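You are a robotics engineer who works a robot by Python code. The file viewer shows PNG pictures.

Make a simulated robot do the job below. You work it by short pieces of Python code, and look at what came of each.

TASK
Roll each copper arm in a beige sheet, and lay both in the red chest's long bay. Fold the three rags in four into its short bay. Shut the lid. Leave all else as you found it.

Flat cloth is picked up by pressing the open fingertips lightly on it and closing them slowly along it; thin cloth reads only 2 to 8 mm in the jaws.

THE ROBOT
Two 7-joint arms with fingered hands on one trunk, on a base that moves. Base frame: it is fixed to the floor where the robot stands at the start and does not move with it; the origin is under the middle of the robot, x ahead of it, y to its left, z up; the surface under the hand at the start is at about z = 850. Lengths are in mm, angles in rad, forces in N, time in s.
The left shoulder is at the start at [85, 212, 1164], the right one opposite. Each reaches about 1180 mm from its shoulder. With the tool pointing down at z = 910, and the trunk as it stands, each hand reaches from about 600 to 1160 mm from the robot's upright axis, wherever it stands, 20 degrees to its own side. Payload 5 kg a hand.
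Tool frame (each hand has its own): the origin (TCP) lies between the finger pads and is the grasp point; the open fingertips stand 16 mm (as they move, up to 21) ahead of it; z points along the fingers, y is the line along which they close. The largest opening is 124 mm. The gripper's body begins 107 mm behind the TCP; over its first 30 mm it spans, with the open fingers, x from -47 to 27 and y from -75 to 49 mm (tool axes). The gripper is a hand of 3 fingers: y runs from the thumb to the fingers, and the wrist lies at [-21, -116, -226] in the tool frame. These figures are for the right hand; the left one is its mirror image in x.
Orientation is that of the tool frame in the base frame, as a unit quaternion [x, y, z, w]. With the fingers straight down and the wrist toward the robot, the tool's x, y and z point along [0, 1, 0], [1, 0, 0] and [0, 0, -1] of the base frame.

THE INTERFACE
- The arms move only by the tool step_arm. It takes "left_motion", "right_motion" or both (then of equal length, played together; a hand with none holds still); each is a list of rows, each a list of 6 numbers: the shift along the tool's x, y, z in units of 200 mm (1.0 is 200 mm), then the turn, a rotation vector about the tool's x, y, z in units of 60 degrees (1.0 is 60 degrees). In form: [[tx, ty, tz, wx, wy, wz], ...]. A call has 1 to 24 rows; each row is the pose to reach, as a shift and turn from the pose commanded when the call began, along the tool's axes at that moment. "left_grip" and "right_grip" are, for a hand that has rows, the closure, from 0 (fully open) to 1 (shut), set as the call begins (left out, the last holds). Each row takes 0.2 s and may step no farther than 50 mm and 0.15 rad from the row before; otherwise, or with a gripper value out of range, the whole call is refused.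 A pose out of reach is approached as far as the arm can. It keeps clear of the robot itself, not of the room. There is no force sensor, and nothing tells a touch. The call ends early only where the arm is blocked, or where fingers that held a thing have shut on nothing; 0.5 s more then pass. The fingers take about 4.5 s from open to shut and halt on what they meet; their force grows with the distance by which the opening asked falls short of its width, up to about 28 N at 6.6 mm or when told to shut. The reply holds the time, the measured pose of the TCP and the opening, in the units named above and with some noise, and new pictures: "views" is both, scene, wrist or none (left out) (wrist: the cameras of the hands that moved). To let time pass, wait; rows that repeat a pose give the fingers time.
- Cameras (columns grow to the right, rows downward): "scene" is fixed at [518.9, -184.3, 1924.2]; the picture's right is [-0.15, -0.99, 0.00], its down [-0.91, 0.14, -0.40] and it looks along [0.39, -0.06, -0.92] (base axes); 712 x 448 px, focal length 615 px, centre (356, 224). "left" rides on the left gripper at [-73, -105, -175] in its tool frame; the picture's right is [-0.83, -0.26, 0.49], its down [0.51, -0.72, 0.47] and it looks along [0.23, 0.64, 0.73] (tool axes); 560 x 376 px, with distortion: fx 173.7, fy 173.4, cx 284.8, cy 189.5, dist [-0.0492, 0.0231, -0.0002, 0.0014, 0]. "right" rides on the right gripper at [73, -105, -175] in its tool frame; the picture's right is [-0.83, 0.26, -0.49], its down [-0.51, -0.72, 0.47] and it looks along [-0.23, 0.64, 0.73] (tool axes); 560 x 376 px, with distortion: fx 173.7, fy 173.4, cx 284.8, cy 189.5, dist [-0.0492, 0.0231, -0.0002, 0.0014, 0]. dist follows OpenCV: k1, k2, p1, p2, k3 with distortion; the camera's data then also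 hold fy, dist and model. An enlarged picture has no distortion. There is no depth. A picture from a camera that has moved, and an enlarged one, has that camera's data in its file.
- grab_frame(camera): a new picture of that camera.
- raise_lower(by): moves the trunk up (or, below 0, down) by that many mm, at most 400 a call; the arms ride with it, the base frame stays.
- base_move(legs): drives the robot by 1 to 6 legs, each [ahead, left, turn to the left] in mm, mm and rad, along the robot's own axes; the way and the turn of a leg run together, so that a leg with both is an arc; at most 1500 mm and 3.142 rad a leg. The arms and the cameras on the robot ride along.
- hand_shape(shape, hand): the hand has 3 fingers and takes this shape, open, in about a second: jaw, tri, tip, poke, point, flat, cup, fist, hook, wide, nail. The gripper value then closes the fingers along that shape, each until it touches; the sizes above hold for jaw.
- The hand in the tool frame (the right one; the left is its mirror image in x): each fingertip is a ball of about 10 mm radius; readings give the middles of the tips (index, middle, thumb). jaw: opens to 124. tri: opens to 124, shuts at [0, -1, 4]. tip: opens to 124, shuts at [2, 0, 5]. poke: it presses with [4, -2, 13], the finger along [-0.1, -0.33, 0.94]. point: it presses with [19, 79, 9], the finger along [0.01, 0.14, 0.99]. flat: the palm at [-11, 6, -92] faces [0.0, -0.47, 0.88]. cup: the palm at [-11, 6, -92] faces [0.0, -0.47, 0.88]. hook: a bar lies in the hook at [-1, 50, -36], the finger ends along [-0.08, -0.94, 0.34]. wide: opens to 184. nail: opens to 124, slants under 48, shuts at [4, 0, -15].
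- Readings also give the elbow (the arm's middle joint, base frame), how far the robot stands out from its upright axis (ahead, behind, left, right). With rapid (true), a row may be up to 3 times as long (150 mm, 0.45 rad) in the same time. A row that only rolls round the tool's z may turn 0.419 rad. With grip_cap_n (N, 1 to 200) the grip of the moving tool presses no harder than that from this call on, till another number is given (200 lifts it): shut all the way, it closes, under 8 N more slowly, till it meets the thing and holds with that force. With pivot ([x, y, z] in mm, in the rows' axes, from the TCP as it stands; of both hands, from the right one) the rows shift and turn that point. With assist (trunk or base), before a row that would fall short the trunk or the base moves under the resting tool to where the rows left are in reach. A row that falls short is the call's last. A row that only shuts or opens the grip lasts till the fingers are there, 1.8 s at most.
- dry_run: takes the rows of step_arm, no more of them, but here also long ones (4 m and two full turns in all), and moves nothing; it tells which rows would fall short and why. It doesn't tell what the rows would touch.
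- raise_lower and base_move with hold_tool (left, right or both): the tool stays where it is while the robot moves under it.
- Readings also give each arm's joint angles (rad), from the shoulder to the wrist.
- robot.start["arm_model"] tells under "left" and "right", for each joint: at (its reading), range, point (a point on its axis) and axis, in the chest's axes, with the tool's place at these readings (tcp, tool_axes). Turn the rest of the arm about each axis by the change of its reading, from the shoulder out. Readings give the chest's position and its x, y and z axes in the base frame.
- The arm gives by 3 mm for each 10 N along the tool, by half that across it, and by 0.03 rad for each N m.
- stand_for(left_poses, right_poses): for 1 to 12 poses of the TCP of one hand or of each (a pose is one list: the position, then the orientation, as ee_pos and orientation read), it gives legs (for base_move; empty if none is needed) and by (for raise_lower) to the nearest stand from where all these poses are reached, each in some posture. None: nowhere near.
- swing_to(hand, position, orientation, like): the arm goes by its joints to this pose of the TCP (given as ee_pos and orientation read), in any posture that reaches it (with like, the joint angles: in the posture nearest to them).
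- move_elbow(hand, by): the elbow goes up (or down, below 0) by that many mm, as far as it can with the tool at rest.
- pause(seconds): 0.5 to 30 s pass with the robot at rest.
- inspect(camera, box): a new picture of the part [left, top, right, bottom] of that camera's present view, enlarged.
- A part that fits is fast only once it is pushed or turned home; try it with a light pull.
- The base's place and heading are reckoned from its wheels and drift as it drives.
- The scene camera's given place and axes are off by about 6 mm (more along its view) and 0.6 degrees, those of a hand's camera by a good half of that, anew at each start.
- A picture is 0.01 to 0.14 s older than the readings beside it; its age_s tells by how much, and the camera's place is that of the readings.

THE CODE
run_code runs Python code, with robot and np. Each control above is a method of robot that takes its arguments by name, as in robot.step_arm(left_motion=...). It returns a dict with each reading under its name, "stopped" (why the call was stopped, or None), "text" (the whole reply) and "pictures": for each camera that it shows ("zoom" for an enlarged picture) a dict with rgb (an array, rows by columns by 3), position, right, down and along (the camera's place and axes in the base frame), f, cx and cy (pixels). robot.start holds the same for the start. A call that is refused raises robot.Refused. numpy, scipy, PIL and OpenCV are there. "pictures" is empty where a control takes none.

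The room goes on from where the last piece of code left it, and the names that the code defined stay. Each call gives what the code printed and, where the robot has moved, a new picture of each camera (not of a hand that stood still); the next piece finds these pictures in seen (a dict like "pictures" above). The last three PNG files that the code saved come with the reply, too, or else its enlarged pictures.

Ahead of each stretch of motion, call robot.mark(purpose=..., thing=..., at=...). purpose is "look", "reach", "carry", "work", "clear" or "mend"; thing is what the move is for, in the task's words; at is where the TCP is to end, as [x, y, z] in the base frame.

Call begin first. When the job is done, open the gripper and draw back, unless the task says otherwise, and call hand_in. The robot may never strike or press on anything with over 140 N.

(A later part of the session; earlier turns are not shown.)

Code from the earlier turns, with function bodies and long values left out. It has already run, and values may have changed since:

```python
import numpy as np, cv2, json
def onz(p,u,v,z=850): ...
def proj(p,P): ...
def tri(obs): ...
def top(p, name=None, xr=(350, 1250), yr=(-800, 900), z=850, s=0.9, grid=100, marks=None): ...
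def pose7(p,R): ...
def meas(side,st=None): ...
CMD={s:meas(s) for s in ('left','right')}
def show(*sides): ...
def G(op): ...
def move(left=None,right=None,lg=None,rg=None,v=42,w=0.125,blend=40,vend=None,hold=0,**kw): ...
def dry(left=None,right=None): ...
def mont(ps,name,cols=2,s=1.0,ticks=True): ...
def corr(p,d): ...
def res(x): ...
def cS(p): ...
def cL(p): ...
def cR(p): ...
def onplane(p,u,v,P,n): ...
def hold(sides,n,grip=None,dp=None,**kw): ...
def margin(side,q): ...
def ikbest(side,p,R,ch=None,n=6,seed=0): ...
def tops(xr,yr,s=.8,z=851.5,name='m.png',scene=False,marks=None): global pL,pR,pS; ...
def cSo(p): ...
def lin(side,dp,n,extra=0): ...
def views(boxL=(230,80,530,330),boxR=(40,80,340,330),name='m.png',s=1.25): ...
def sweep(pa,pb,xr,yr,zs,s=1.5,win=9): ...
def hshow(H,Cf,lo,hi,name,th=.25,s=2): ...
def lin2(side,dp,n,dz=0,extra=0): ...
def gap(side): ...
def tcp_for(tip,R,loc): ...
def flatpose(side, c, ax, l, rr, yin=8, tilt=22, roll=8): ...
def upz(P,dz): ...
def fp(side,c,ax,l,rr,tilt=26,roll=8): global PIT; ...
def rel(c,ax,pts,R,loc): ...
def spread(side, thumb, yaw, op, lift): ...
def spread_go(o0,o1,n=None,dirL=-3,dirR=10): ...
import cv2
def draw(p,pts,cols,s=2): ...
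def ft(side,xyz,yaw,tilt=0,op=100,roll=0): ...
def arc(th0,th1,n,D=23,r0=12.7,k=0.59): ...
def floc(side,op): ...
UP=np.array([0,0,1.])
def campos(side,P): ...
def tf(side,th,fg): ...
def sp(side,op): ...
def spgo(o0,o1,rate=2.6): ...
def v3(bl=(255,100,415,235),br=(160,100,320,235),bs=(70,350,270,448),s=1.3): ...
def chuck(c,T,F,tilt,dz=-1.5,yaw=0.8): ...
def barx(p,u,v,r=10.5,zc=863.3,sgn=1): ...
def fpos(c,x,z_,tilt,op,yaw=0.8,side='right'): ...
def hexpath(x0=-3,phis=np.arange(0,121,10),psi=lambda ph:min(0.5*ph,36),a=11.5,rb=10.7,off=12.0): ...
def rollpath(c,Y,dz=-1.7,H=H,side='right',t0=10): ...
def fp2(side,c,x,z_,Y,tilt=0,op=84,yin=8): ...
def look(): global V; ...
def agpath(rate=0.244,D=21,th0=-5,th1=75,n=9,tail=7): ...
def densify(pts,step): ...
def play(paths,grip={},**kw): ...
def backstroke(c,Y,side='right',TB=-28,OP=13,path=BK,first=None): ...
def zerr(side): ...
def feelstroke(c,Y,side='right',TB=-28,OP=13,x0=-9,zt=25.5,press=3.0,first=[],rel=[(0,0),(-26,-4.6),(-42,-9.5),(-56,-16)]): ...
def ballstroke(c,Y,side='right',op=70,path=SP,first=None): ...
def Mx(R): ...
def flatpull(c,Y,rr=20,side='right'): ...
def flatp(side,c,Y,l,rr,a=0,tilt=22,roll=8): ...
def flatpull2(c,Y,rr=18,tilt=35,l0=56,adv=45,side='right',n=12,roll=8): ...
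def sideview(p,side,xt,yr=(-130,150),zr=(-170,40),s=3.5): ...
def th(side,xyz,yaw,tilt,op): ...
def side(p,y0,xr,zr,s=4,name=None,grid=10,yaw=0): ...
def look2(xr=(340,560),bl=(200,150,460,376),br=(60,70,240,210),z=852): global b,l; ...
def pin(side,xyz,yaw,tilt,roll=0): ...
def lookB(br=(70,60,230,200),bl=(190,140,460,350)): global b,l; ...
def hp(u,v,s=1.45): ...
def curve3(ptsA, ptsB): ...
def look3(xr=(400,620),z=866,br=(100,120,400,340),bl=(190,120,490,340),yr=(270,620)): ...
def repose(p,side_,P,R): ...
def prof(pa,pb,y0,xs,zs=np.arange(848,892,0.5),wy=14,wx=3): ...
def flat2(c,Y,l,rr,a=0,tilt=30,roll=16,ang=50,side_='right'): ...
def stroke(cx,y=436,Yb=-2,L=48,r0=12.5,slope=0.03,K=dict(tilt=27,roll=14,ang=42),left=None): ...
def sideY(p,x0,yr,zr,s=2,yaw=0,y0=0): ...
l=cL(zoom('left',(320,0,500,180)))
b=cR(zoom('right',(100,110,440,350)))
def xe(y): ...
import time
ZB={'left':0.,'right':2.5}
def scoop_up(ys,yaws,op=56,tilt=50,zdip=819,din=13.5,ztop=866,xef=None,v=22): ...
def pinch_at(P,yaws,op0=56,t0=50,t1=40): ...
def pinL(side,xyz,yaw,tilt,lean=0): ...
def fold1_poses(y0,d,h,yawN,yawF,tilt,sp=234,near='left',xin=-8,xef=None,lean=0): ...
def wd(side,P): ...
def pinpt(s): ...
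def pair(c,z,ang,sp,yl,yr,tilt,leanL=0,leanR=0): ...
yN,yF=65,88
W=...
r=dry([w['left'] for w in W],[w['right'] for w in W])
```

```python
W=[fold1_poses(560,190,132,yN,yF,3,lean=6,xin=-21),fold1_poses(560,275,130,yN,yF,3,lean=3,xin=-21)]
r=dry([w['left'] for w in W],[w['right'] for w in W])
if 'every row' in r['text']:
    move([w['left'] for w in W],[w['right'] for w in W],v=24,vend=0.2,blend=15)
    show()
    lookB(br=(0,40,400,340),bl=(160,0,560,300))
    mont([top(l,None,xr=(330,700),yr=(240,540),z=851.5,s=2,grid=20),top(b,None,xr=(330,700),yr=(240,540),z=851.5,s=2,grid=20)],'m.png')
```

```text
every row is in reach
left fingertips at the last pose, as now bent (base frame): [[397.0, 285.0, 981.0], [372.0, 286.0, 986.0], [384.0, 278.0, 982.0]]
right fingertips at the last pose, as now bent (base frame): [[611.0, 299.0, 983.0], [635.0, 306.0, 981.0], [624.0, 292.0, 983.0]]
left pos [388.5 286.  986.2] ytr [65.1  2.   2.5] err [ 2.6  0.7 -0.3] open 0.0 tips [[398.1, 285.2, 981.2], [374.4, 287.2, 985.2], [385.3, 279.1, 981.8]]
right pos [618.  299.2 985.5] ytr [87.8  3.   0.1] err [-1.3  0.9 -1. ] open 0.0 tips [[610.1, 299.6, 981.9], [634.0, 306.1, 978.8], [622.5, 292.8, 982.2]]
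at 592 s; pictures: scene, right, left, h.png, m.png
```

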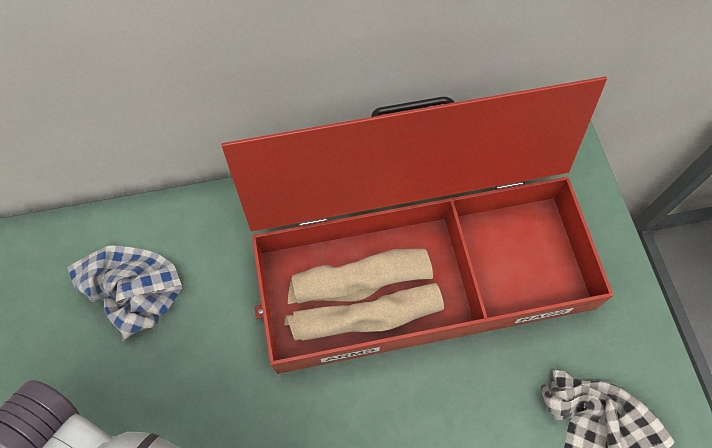

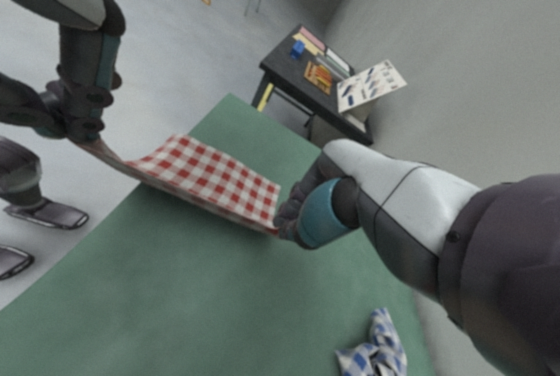

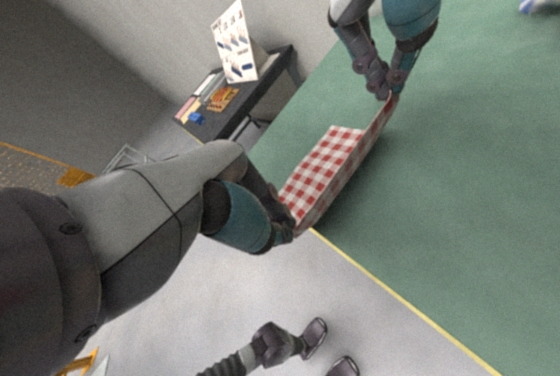

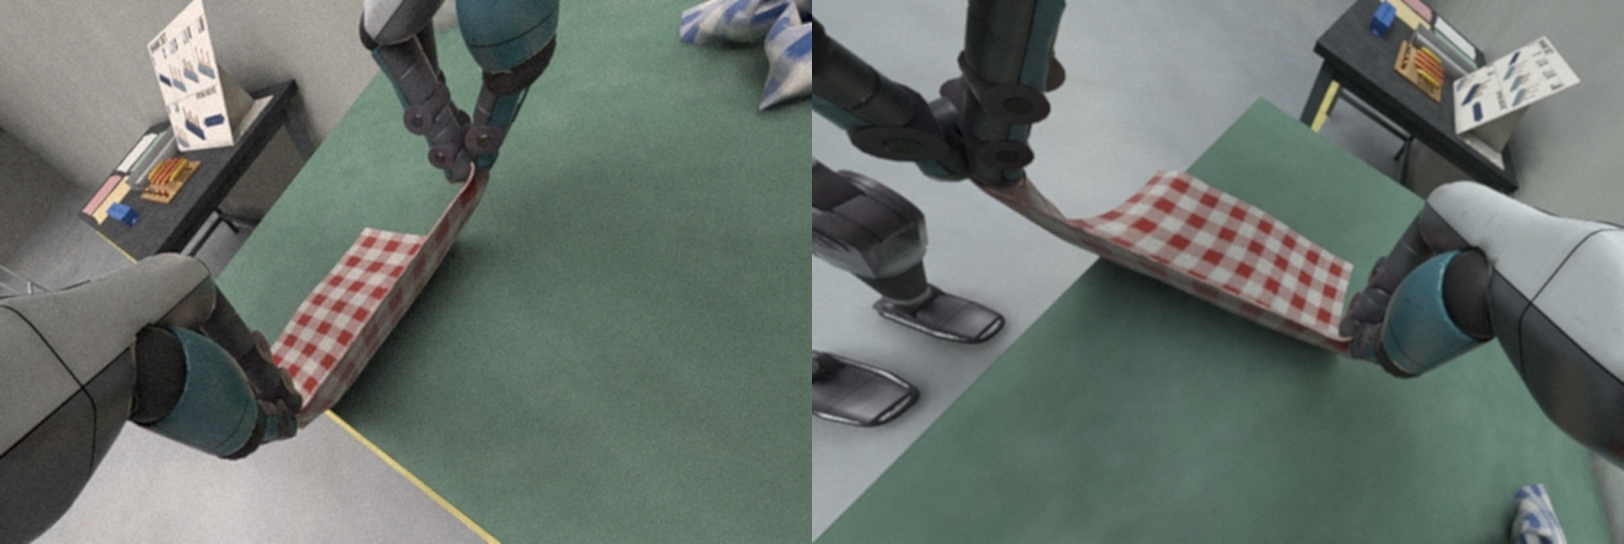

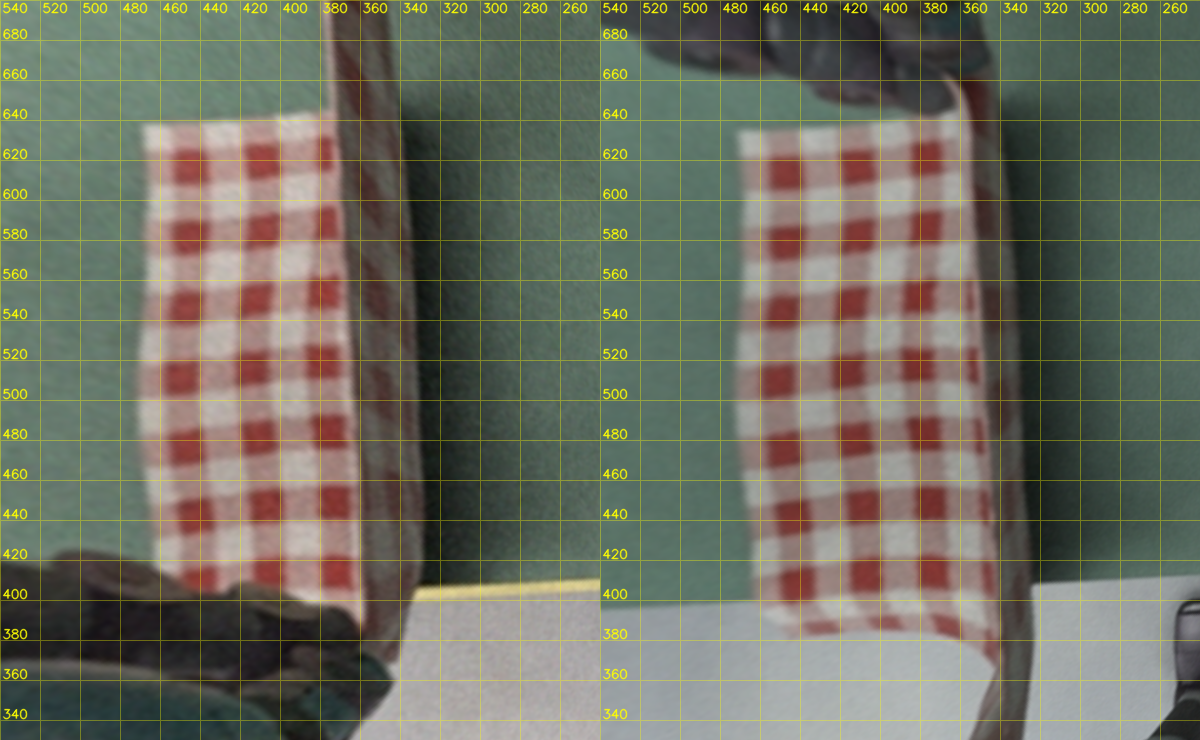

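```python
W=[fold1_poses(560,290,131,yN,yF,3,lean=3,xin=-13),fold1_poses(560,325,130,yN,yF,3,lean=3,xin=-13)]
r=dry([w['left'] for w in W],[w['right'] for w in W])
if 'every row' in r['text']:
    move([w['left'] for w in W],[w['right'] for w in W],v=24,vend=0.2,blend=8)
    show()
    lookB(br=(80,60,330,260),bl=(220,60,480,260))
    mont([top(l,None,xr=(330,700),yr=(200,500),z=851.5,s=2,grid=20),top(b,None,xr=(330,700),yr=(200,500),z=851.5,s=2,grid=20)],'m.png')
```

```text
every row is in reach
left fingertips at the last pose, as now bent (base frame): [[407.0, 235.0, 981.0], [383.0, 236.0, 986.0], [394.0, 228.0, 982.0]]
right fingertips at the last pose, as now bent (base frame): [[622.0, 249.0, 983.0], [646.0, 256.0, 981.0], [635.0, 242.0, 983.0]]
left pos [399.4 235.9 986.4] ytr [65.1  2.   2.5] err [ 2.8  0.5 -0.1] open 0.0 tips [[409.0, 235.1, 981.4], [385.3, 237.1, 985.4], [396.2, 229.0, 982.0]]
right pos [629.6 249.3 986.1] ytr [87.8  2.9  0.1] err [-0.5  0.9 -0.4] open 0.0 tips [[621.7, 249.7, 982.5], [645.6, 256.2, 979.4], [634.1, 242.9, 982.8]]
at 594 s; pictures: scene, right, left, h.png, m.png
```

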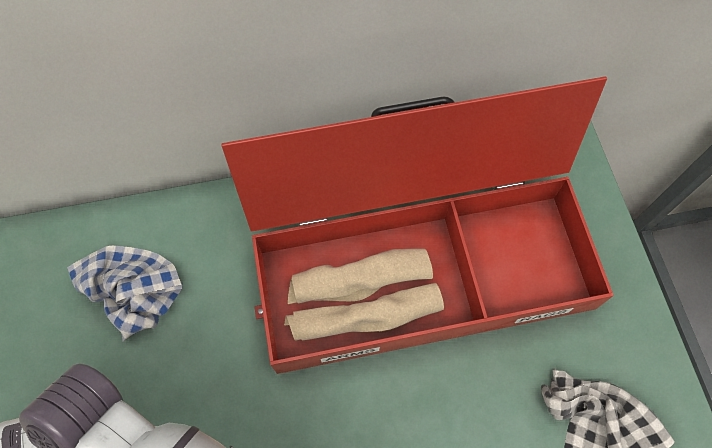

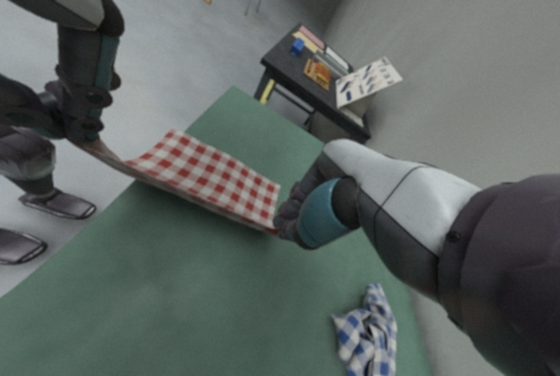

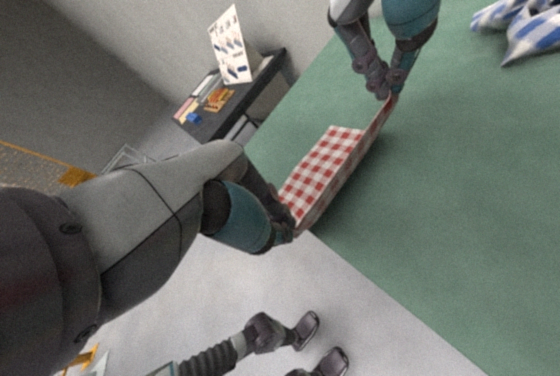

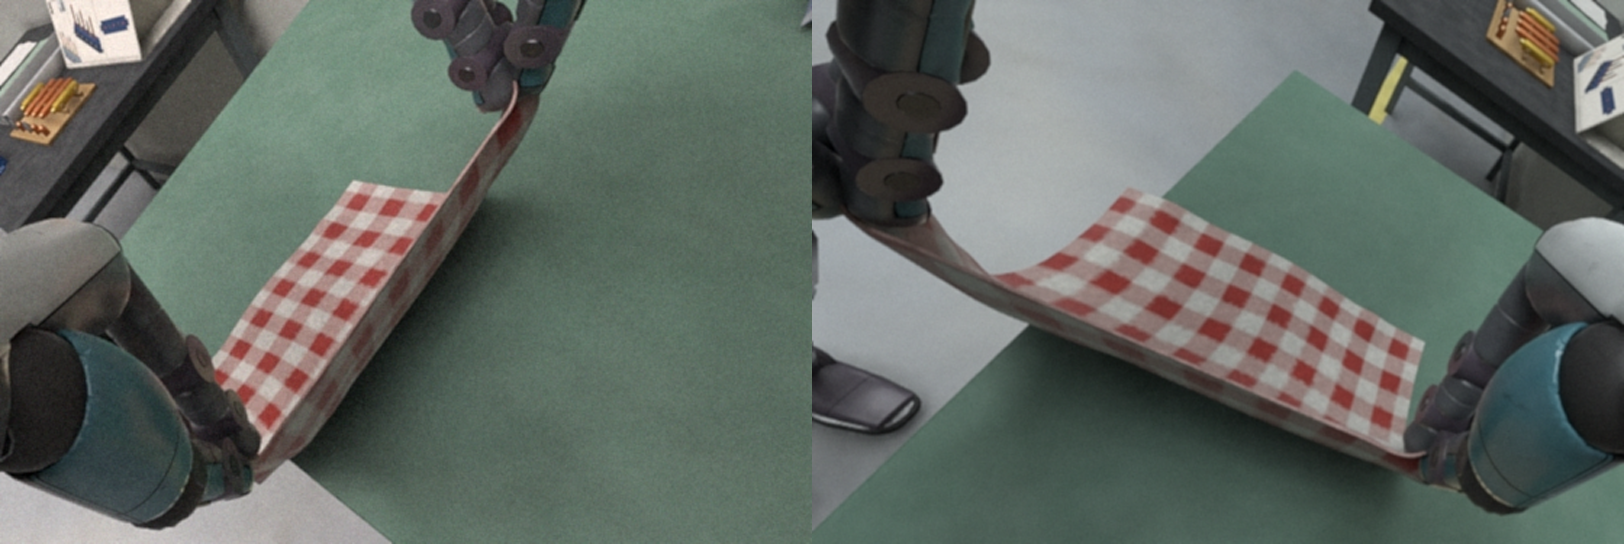

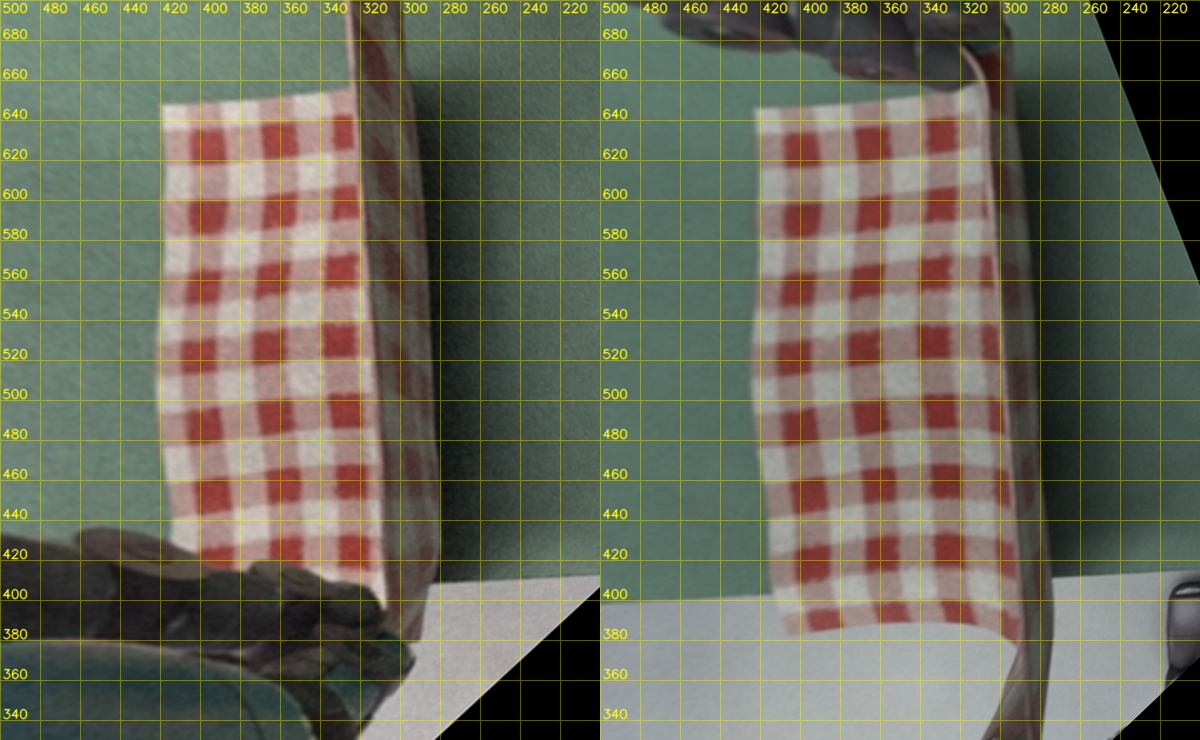

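```python
def over_path(N0,F0,N1,F1,hs,fr,yawN,yawF,tilts,leans,near='left'):
    far='right' if near=='left' else 'left'
    wp={near:[],far:[]}
    for h,f,t,le in zip(hs,fr,tilts,leans):
        for s,A,B,y_,l_ in ((near,N0,N1,yawN,le),(far,F0,F1,yawF,0)):
            P=np.array(A[:2])*(1-f)+np.array(B[:2])*f
            wp[s].append(pinL(s,(P[0],P[1],851+h+ZB[s]),y_,t,l_))
    return wp
wp=over_path(pinpt('left'),pinpt('right'),(392.5,408),(629,416),[124,88,42,20],[0.33,0.7,0.93,1],yN,yF,[-2,-8,-12,-12],[3,2,0,0])
r=dry(wp['left'],wp['right'])
if 'every row' in r['text']:
    move(wp['left'],wp['right'],v=26,vend=0.2,blend=25)
    show()
    lookB(br=(40,60,360,300),bl=(200,20,520,300))
    mont([top(l,None,xr=(330,700),yr=(220,480),z=853,s=2,grid=20),top(b,None,xr=(330,700),yr=(220,480),z=853,s=2,grid=20)],'m.png')
```

```text
every row is in reach
left fingertips at the last pose, as now bent (base frame): [[404.0, 407.0, 870.0], [380.0, 410.0, 876.0], [391.0, 401.0, 874.0]]
right fingertips at the last pose, as now bent (base frame): [[621.0, 417.0, 875.0], [645.0, 423.0, 872.0], [634.0, 410.0, 878.0]]
left pos [396.7 409.4 876.6] ytr [ 65.3 -11.9  -0.2] err [3.7 0.2 0.3] open 0.0 tips [[406.0, 407.4, 871.4], [382.5, 410.3, 876.2], [393.4, 401.7, 874.2]]
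right pos [627.8 418.4 879.3] ytr [ 88.  -11.9   0.3] err [-1.2  1.1  0.5] open 0.0 tips [[619.9, 417.8, 875.8], [643.6, 423.4, 870.8], [632.3, 411.4, 877.7]]
at 596 s; pictures: scene, right, left, h.png, m.png
```

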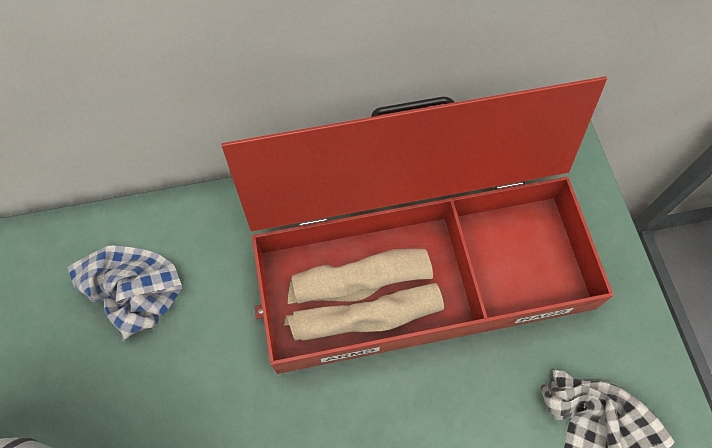

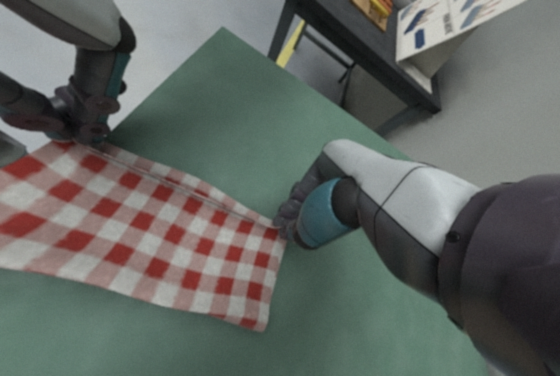

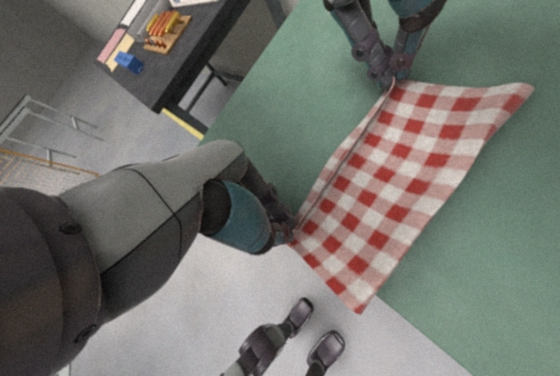

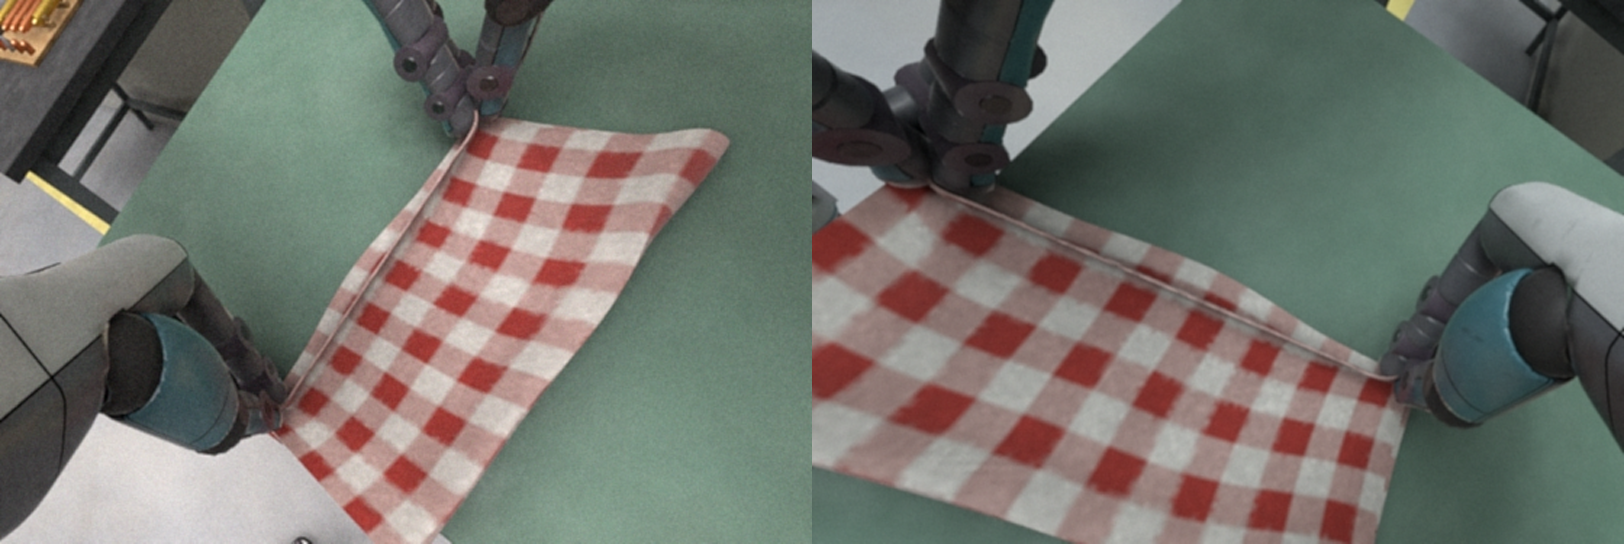

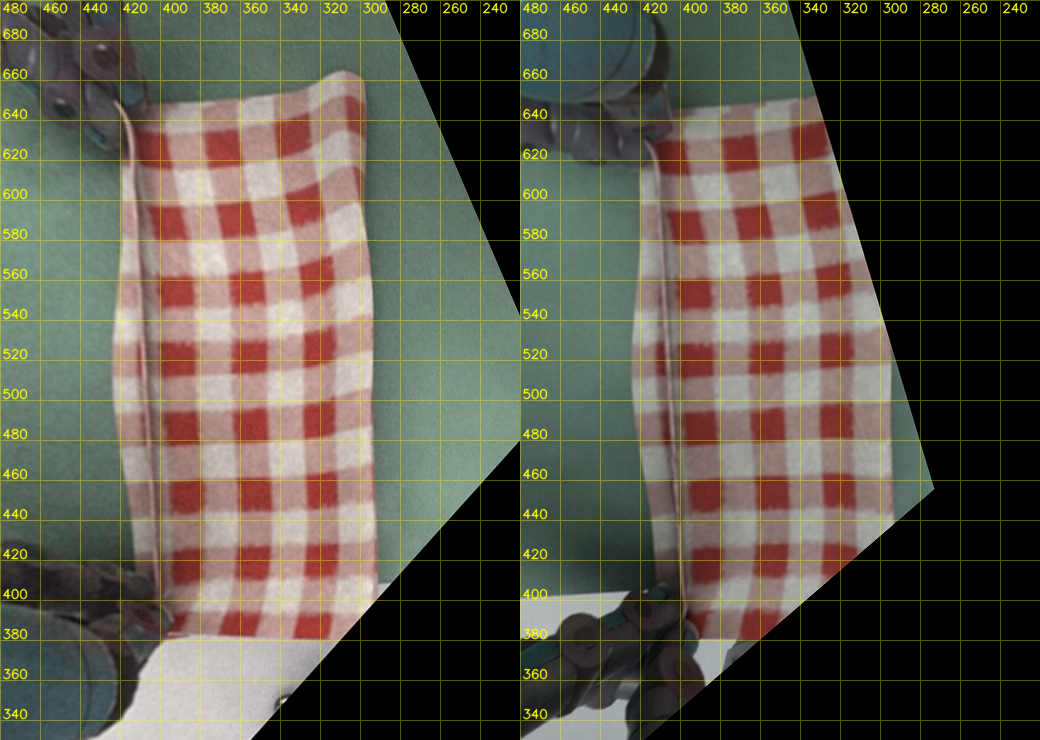

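```python
def thumb(s):
    p,R=CMD[s]; return p+R@np.array([0,-10.2,3.0])
def release(yaws,t0,t1,op=30,rise=6,fwd=0):
    T={s:thumb(s) for s in yaws}; n=int(np.ceil(op/27.5/0.2))+1
    pa={}
    for s in yaws:
        f=np.array([np.cos(np.radians(yaws[s])),np.sin(np.radians(yaws[s])),0])
        pa[s]=[th(s,T[s]+(UP*rise+f*fwd)*(k+1)/n,yaws[s],t0+(t1-t0)*(k+1)/n,min(op,27.5*0.2*(k+0.3))) for k in range(n)]
    return pa
pa=release({'left':yN,'right':yF},-12,-4,op=30,rise=4)
ys={'left':405,'right':307}; yw={'left':-30,'right':30}
WL=[upz(pa['left'][-1],45),th('left',(365,425,915),10,15,50),th('left',(xe(405)-50,415,890),-28,44,52),th('left',(xe(405)-48,405,868),-30,50,52)]
WR=[upz(pa['right'][-1],45),th('right',(500,290,925),60,10,50),th('right',(385,285,900),34,40,52),th('right',(xe(307)-48,307,870),30,50,52)]
S2L=[th('left',(xe(405)-13,405,818),-30,50,52),th('left',(xe(405)-13,405,866),-30,50,52),th('left',(xe(405)-13,405,866),-30,40,0)]
S2R=[th('right',(xe(307)-13,307,820),30,50,52),th('right',(xe(307)-13,307,868),30,50,52),th('right',(xe(307)-13,307,868),30,40,0)]
r=dry(WL+S2L,WR+S2R)
```

```text
left hand would fall short: row 3, 4 (row 3: joint 4 at its end (1 is at the shoulder); short by 39.0 mm and 0.855 rad; another posture of the arm reaches the last pose; with assist the robot looks for a place from which the rows are in reach)
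left fingertips at the last pose, as now bent (base frame): [[395.0, 391.0, 873.0], [398.0, 415.0, 870.0], [391.0, 403.0, 866.0]]
right fingertips at the last pose, as now bent (base frame): [[396.0, 319.0, 874.0], [414.0, 302.0, 877.0], [397.0, 305.0, 870.0]]
at 596 s; pictures: scene
```

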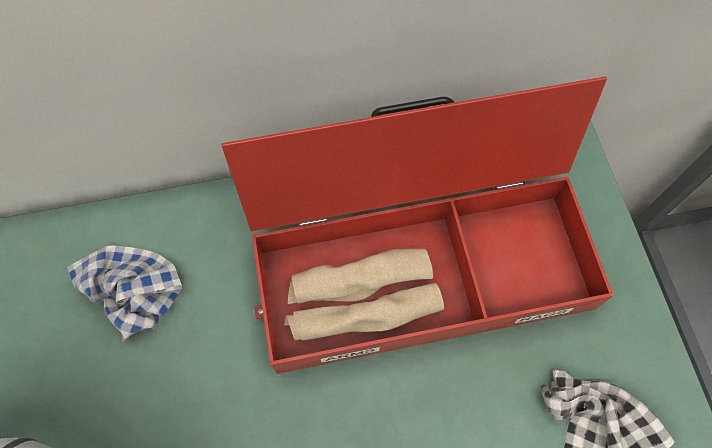

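```python
WL=[upz(pa['left'][-1],35),th('left',(430,430,900),20,5,45),th('left',(420,425,895),-15,30,52),th('left',(385,412,885),-27,48,52),th('left',(xe(405)-46,405,862),-30,50,52)]
WR=[upz(pa['right'][-1],35),th('right',(570,330,915),70,5,45),th('right',(470,280,910),48,28,52),th('right',(395,290,892),33,47,52),th('right',(xe(307)-46,307,864),30,50,52)]
print([wd('left',p) for p in WL+S2L],[wd('right',p) for p in WR+S2R])
r=dry(WL+S2L,WR+S2R)
```

```text
[453, 437, 395, 409, 417, 472, 433, 416] [773, 660, 489, 424, 431, 484, 447, 430]
every row is in reach
left fingertips at the last pose, as now bent (base frame): [[395.0, 391.0, 873.0], [398.0, 415.0, 870.0], [391.0, 403.0, 866.0]]
right fingertips at the last pose, as now bent (base frame): [[396.0, 319.0, 874.0], [414.0, 302.0, 877.0], [397.0, 305.0, 870.0]]
at 596 s; pictures: scene
```

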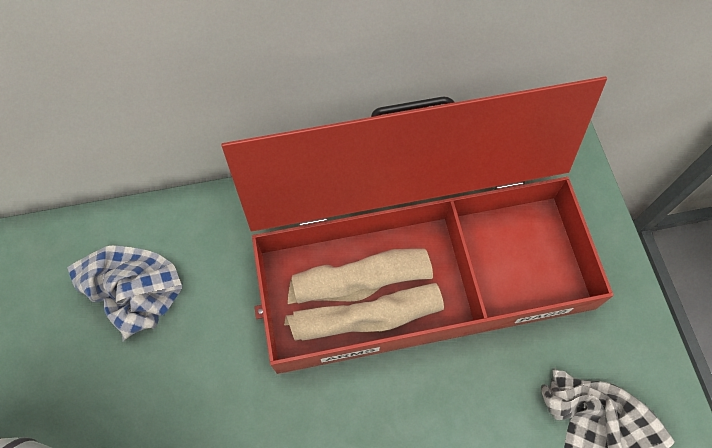

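```python
robot.mark(purpose='clear',thing='red rag',at=[float(v) for v in WL[0][0]])
play(pa,{'left':G(30),'right':G(30)})
robot.mark(purpose='reach',thing='red rag',at=[float(v) for v in WL[-1][0]])
move(WL[:2],WR[:2],v=32,blend=15,vend=0.8)
tops((340,700),(240,480),s=2,z=854,name='t.png')
move(WL[2:],WR[2:],lg=G(52),rg=G(52),v=32,blend=20)
show()
look3(xr=(340,520),z=850,yr=(240,480),br=(120,100,420,320),bl=(140,100,440,320))
```

```text
left pos [373.6 394.1 890.2] ytr [-30.1  50.   -0.4] err [ 0.6 -0.5 -0.9] open 50.2 tips [[393.8, 374.3, 913.3], [404.5, 394.6, 912.3], [354.6, 404.4, 859.0]]
right pos [377.5 318.5 893.3] ytr [30.1 49.7 -0.1] err [-0.5  0.2  0.2] open 52.1 tips [[396.7, 339.0, 916.6], [408.3, 318.2, 917.0], [358.4, 307.4, 864.1]]
at 604 s; pictures: scene, right, left, t.png, h.png, m.png
```

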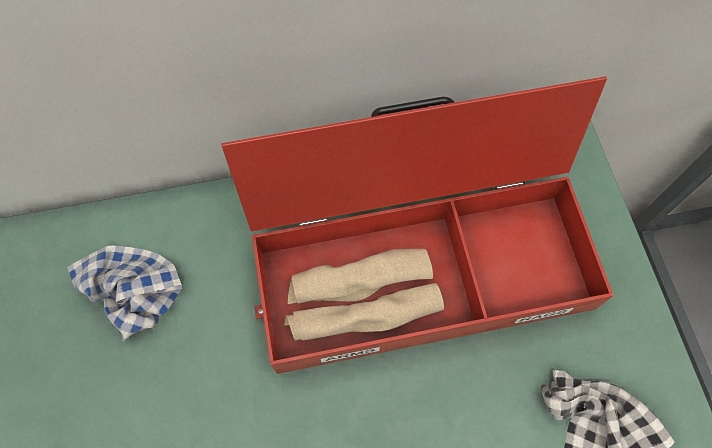

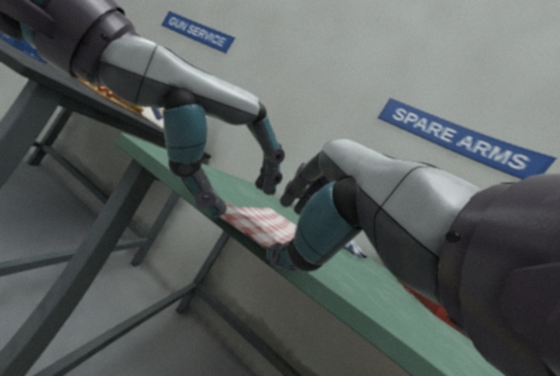

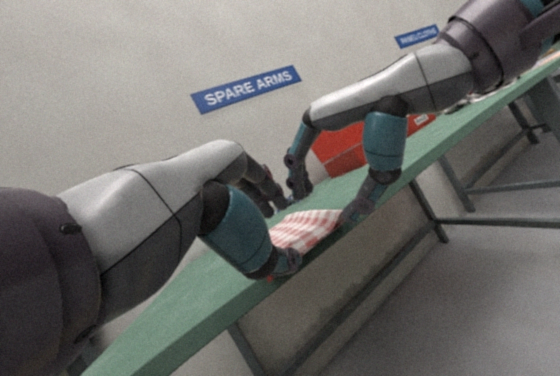

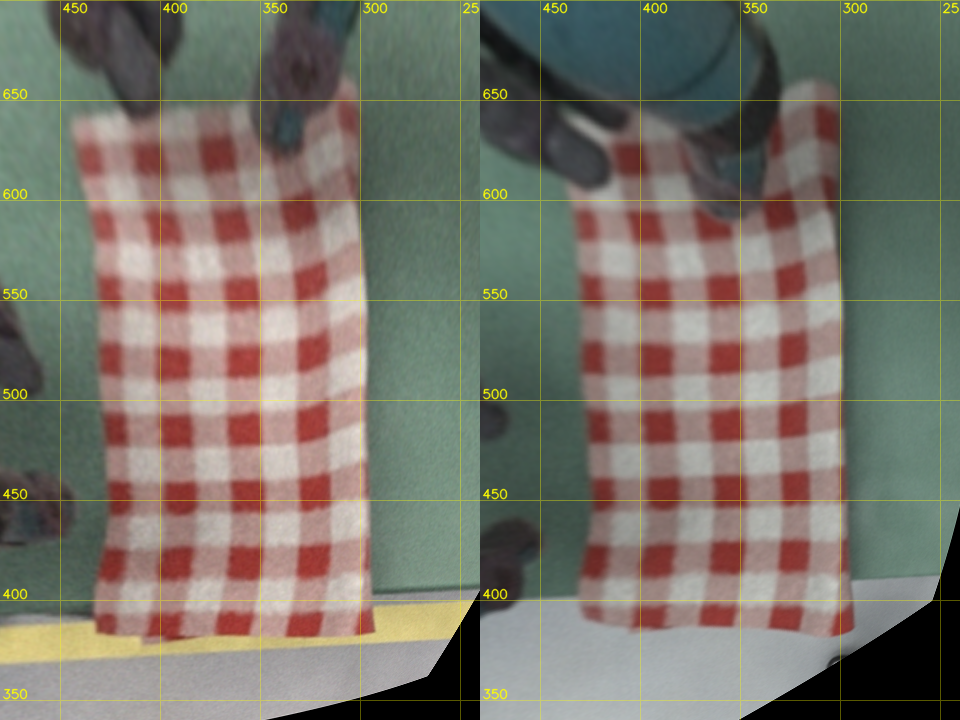

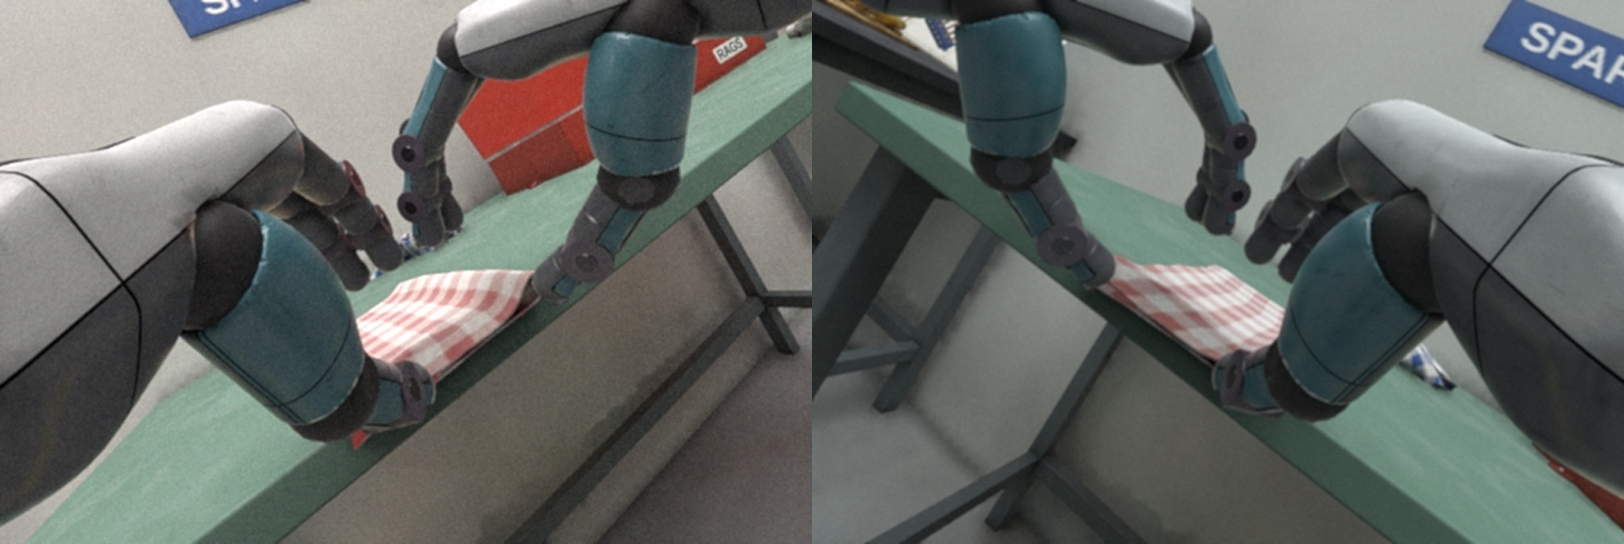

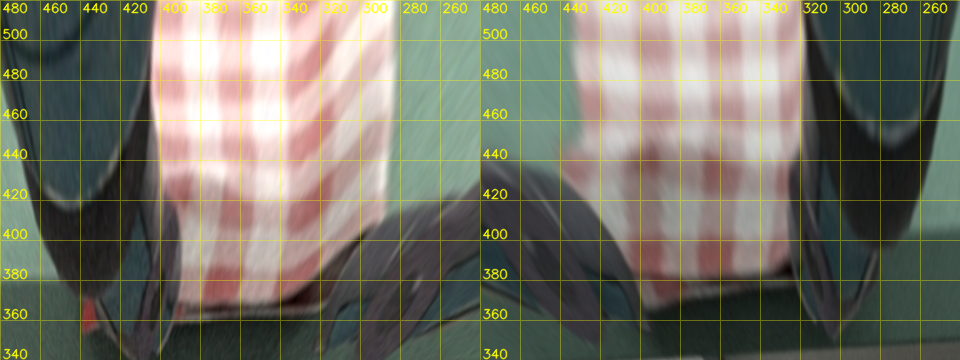

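```python
ys={'left':403,'right':308}
robot.mark(purpose='reach',thing='red rag',at=[393,400,874])
scoop_up(ys,yw,op=52,zdip=818,din=13)
show(); lookB(br=(160,130,400,290),bl=(160,130,400,290))
```

```text
left pos [406.8 392.1 894.3] ytr [-30.   49.9  -0.3] err [ 0.6 -0.5 -0.8] open 50.2 tips [[427.0, 372.2, 917.3], [437.7, 392.6, 916.4], [387.8, 402.4, 863.1]]
right pos [411.  319.9 898.1] ytr [30.  49.6 -0.1] err [0.  0.6 0.5] open 52.1 tips [[430.3, 340.4, 921.3], [441.8, 319.6, 921.7], [391.8, 308.8, 868.9]]
at 606 s; pictures: scene, right, left, h.png
```

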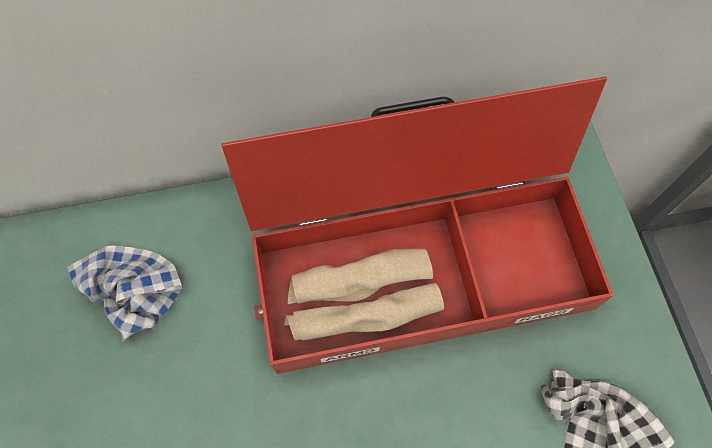

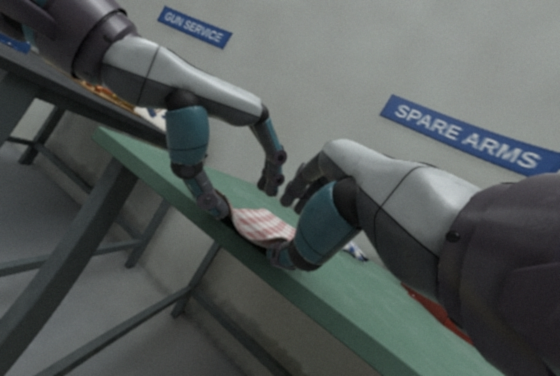

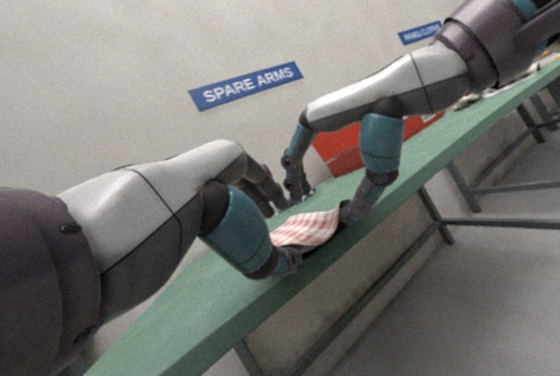

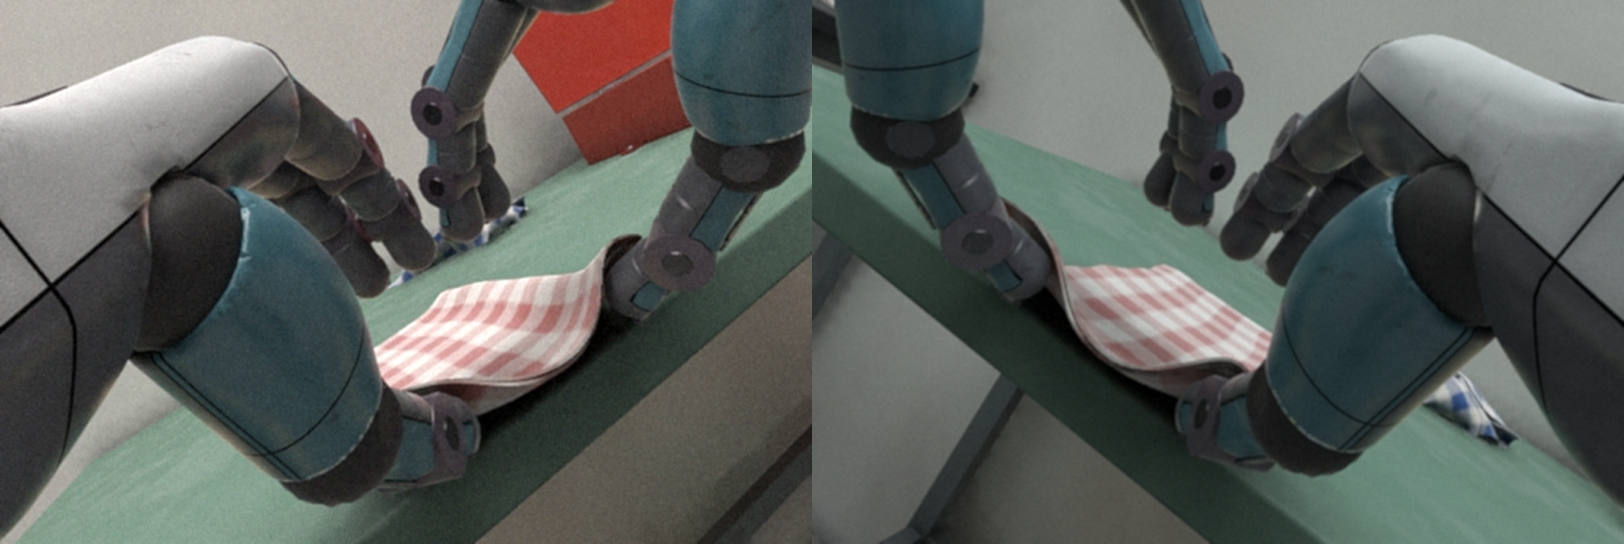

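```python
P={s:(xe(ys[s])-11.5,ys[s],866+ZB[s]) for s in ys}
pinch_at(P,yw,op0=52)
show(); print(gap('left'),gap('right')); lookB(br=(160,130,400,290),bl=(160,130,400,290))
# where to stand for the short bay
bx=np.array([870+3-3,-525.]) 
def bay_pair(x,z,tilt,yc=-525,sp=95,dy=28,ang=3.3):
    a=np.radians(ang); e=np.array([-np.sin(a),np.cos(a),0]); C=np.array([x,yc+(x-870)*np.tan(a),z])
    return pin('left',C+e*sp/2,ang-dy,tilt),pin('right',C-e*sp/2,ang+dy,tilt)
Ps=[bay_pair(820,1140,10),bay_pair(950,990,25),bay_pair(835,885,20),bay_pair(920,1130,15),bay_pair(780,990,0),bay_pair(895,885,-10)]
r=robot.stand_for(left_poses=[pose7(p[0]) for p in Ps],right_poses=[pose7(p[1]) for p in Ps]); print(r['text'])
```

```text
left pos [395.1 399.3 874. ] ytr [-29.9  40.1  -0.3] err [ 1.2 -0.8 -0.7] open 0.0 tips [[400.3, 387.5, 875.0], [408.2, 411.4, 871.2], [390.8, 401.0, 863.8]]
right pos [398.8 311.7 877.4] ytr [29.9 40.  -0.1] err [-0.3  0.5  0.2] open 0.0 tips [[398.9, 322.8, 875.4], [413.0, 302.3, 877.1], [393.3, 307.7, 865.7]]
[19.9 21.6] [18.8 23.5]
Traceback (most recent call last):
  File "code257", line 10, in <module>
    r=robot.stand_for(left_poses=[pose7(p[0]) for p in Ps],right_poses=[pose7(p[1]) for p in Ps]); print(r['text'])
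                                  ~~~~~^^^^^^
TypeError: pose7() missing 1 required positional argument: 'R'
at 608 s; pictures: scene, right, left, h.png
```

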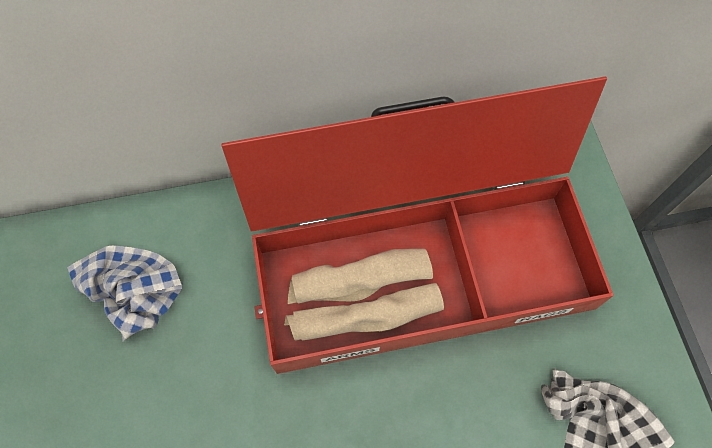

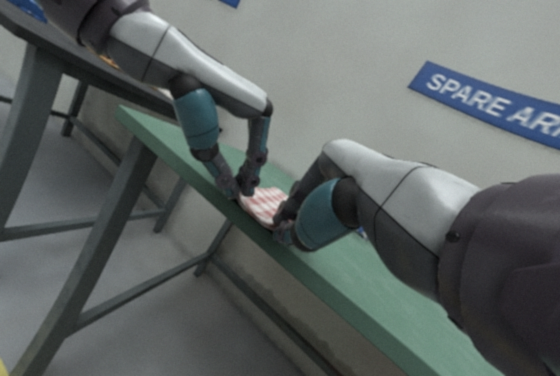

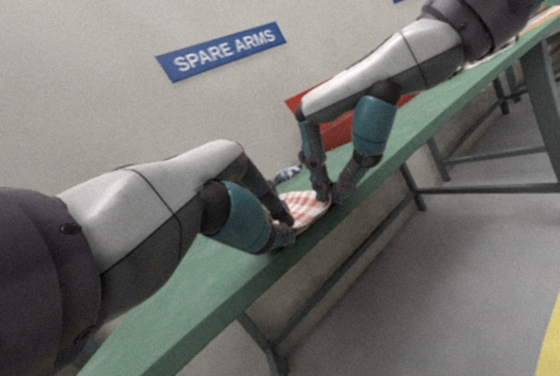

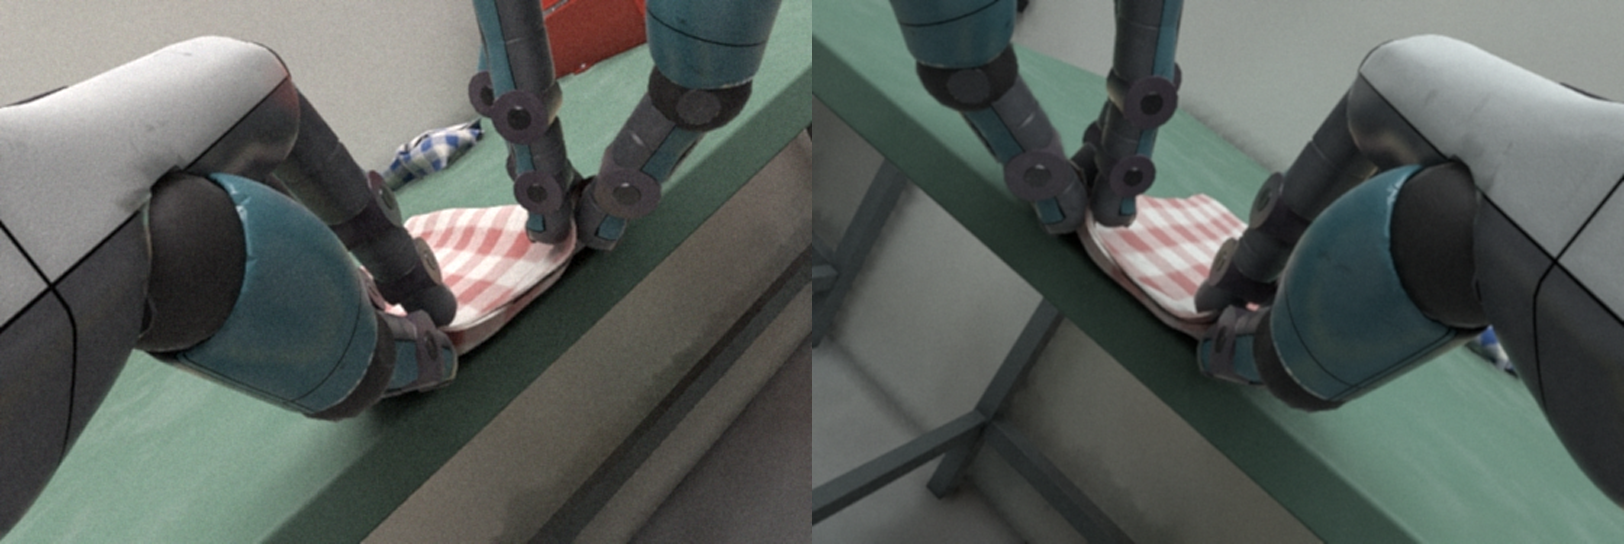

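```python
def toolview(p,side_,x0=0,yr=(-170,90),zr=(-250,30),s=2.5):
    P0,R=meas(side_)
    W=int((yr[1]-yr[0])*s);H=int((zr[1]-zr[0])*s)
    yy=yr[0]+(np.arange(W)+.5)/s; zz=zr[0]+(np.arange(H)+.5)/s
    Y_,Z=np.meshgrid(yy,zz)
    uv=proj(p,P0+np.stack([np.full_like(Y_,x0),Y_,Z],-1)@R.T).astype(np.float32)
    im=cv2.remap(np.ascontiguousarray(p['rgb']),uv[...,0],uv[...,1],cv2.INTER_CUBIC); ov=im.copy()
    for y in range(int(np.ceil(yr[0]/20))*20,yr[1]+1,20): c_=int((y-yr[0])*s); cv2.line(ov,(c_,0),(c_,H),(255,255,0),1)
    for z in range(int(np.ceil(zr[0]/20))*20,zr[1]+1,20): r_=int((z-zr[0])*s); cv2.line(ov,(0,r_),(W,r_),(255,255,0),1)
    im=cv2.addWeighted(ov,.3,im,.7,0)
    for y in range(int(np.ceil(yr[0]/20))*20,yr[1]+1,20): cv2.putText(im,str(y),(int((y-yr[0])*s)+2,12),0,.4,(255,255,0),1)
    for z in range(int(np.ceil(zr[0]/20))*20,zr[1]+1,20): cv2.putText(im,str(z),(2,int((z-zr[0])*s)-2),0,.4,(255,255,0),1)
    return im
pL=cL(robot.grab_frame(camera='left')['pictures']['left']); pR=cR(robot.grab_frame(camera='right')['pictures']['right'])
mont([toolview(pL,'right'),toolview(pR,'left')],'m.png')
print(pinpt('left'),pinpt('right'))
```

```text
[396.903 398.353 870.392] [402.082 312.892 872.892]
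at 608 s; pictures: m.png
```

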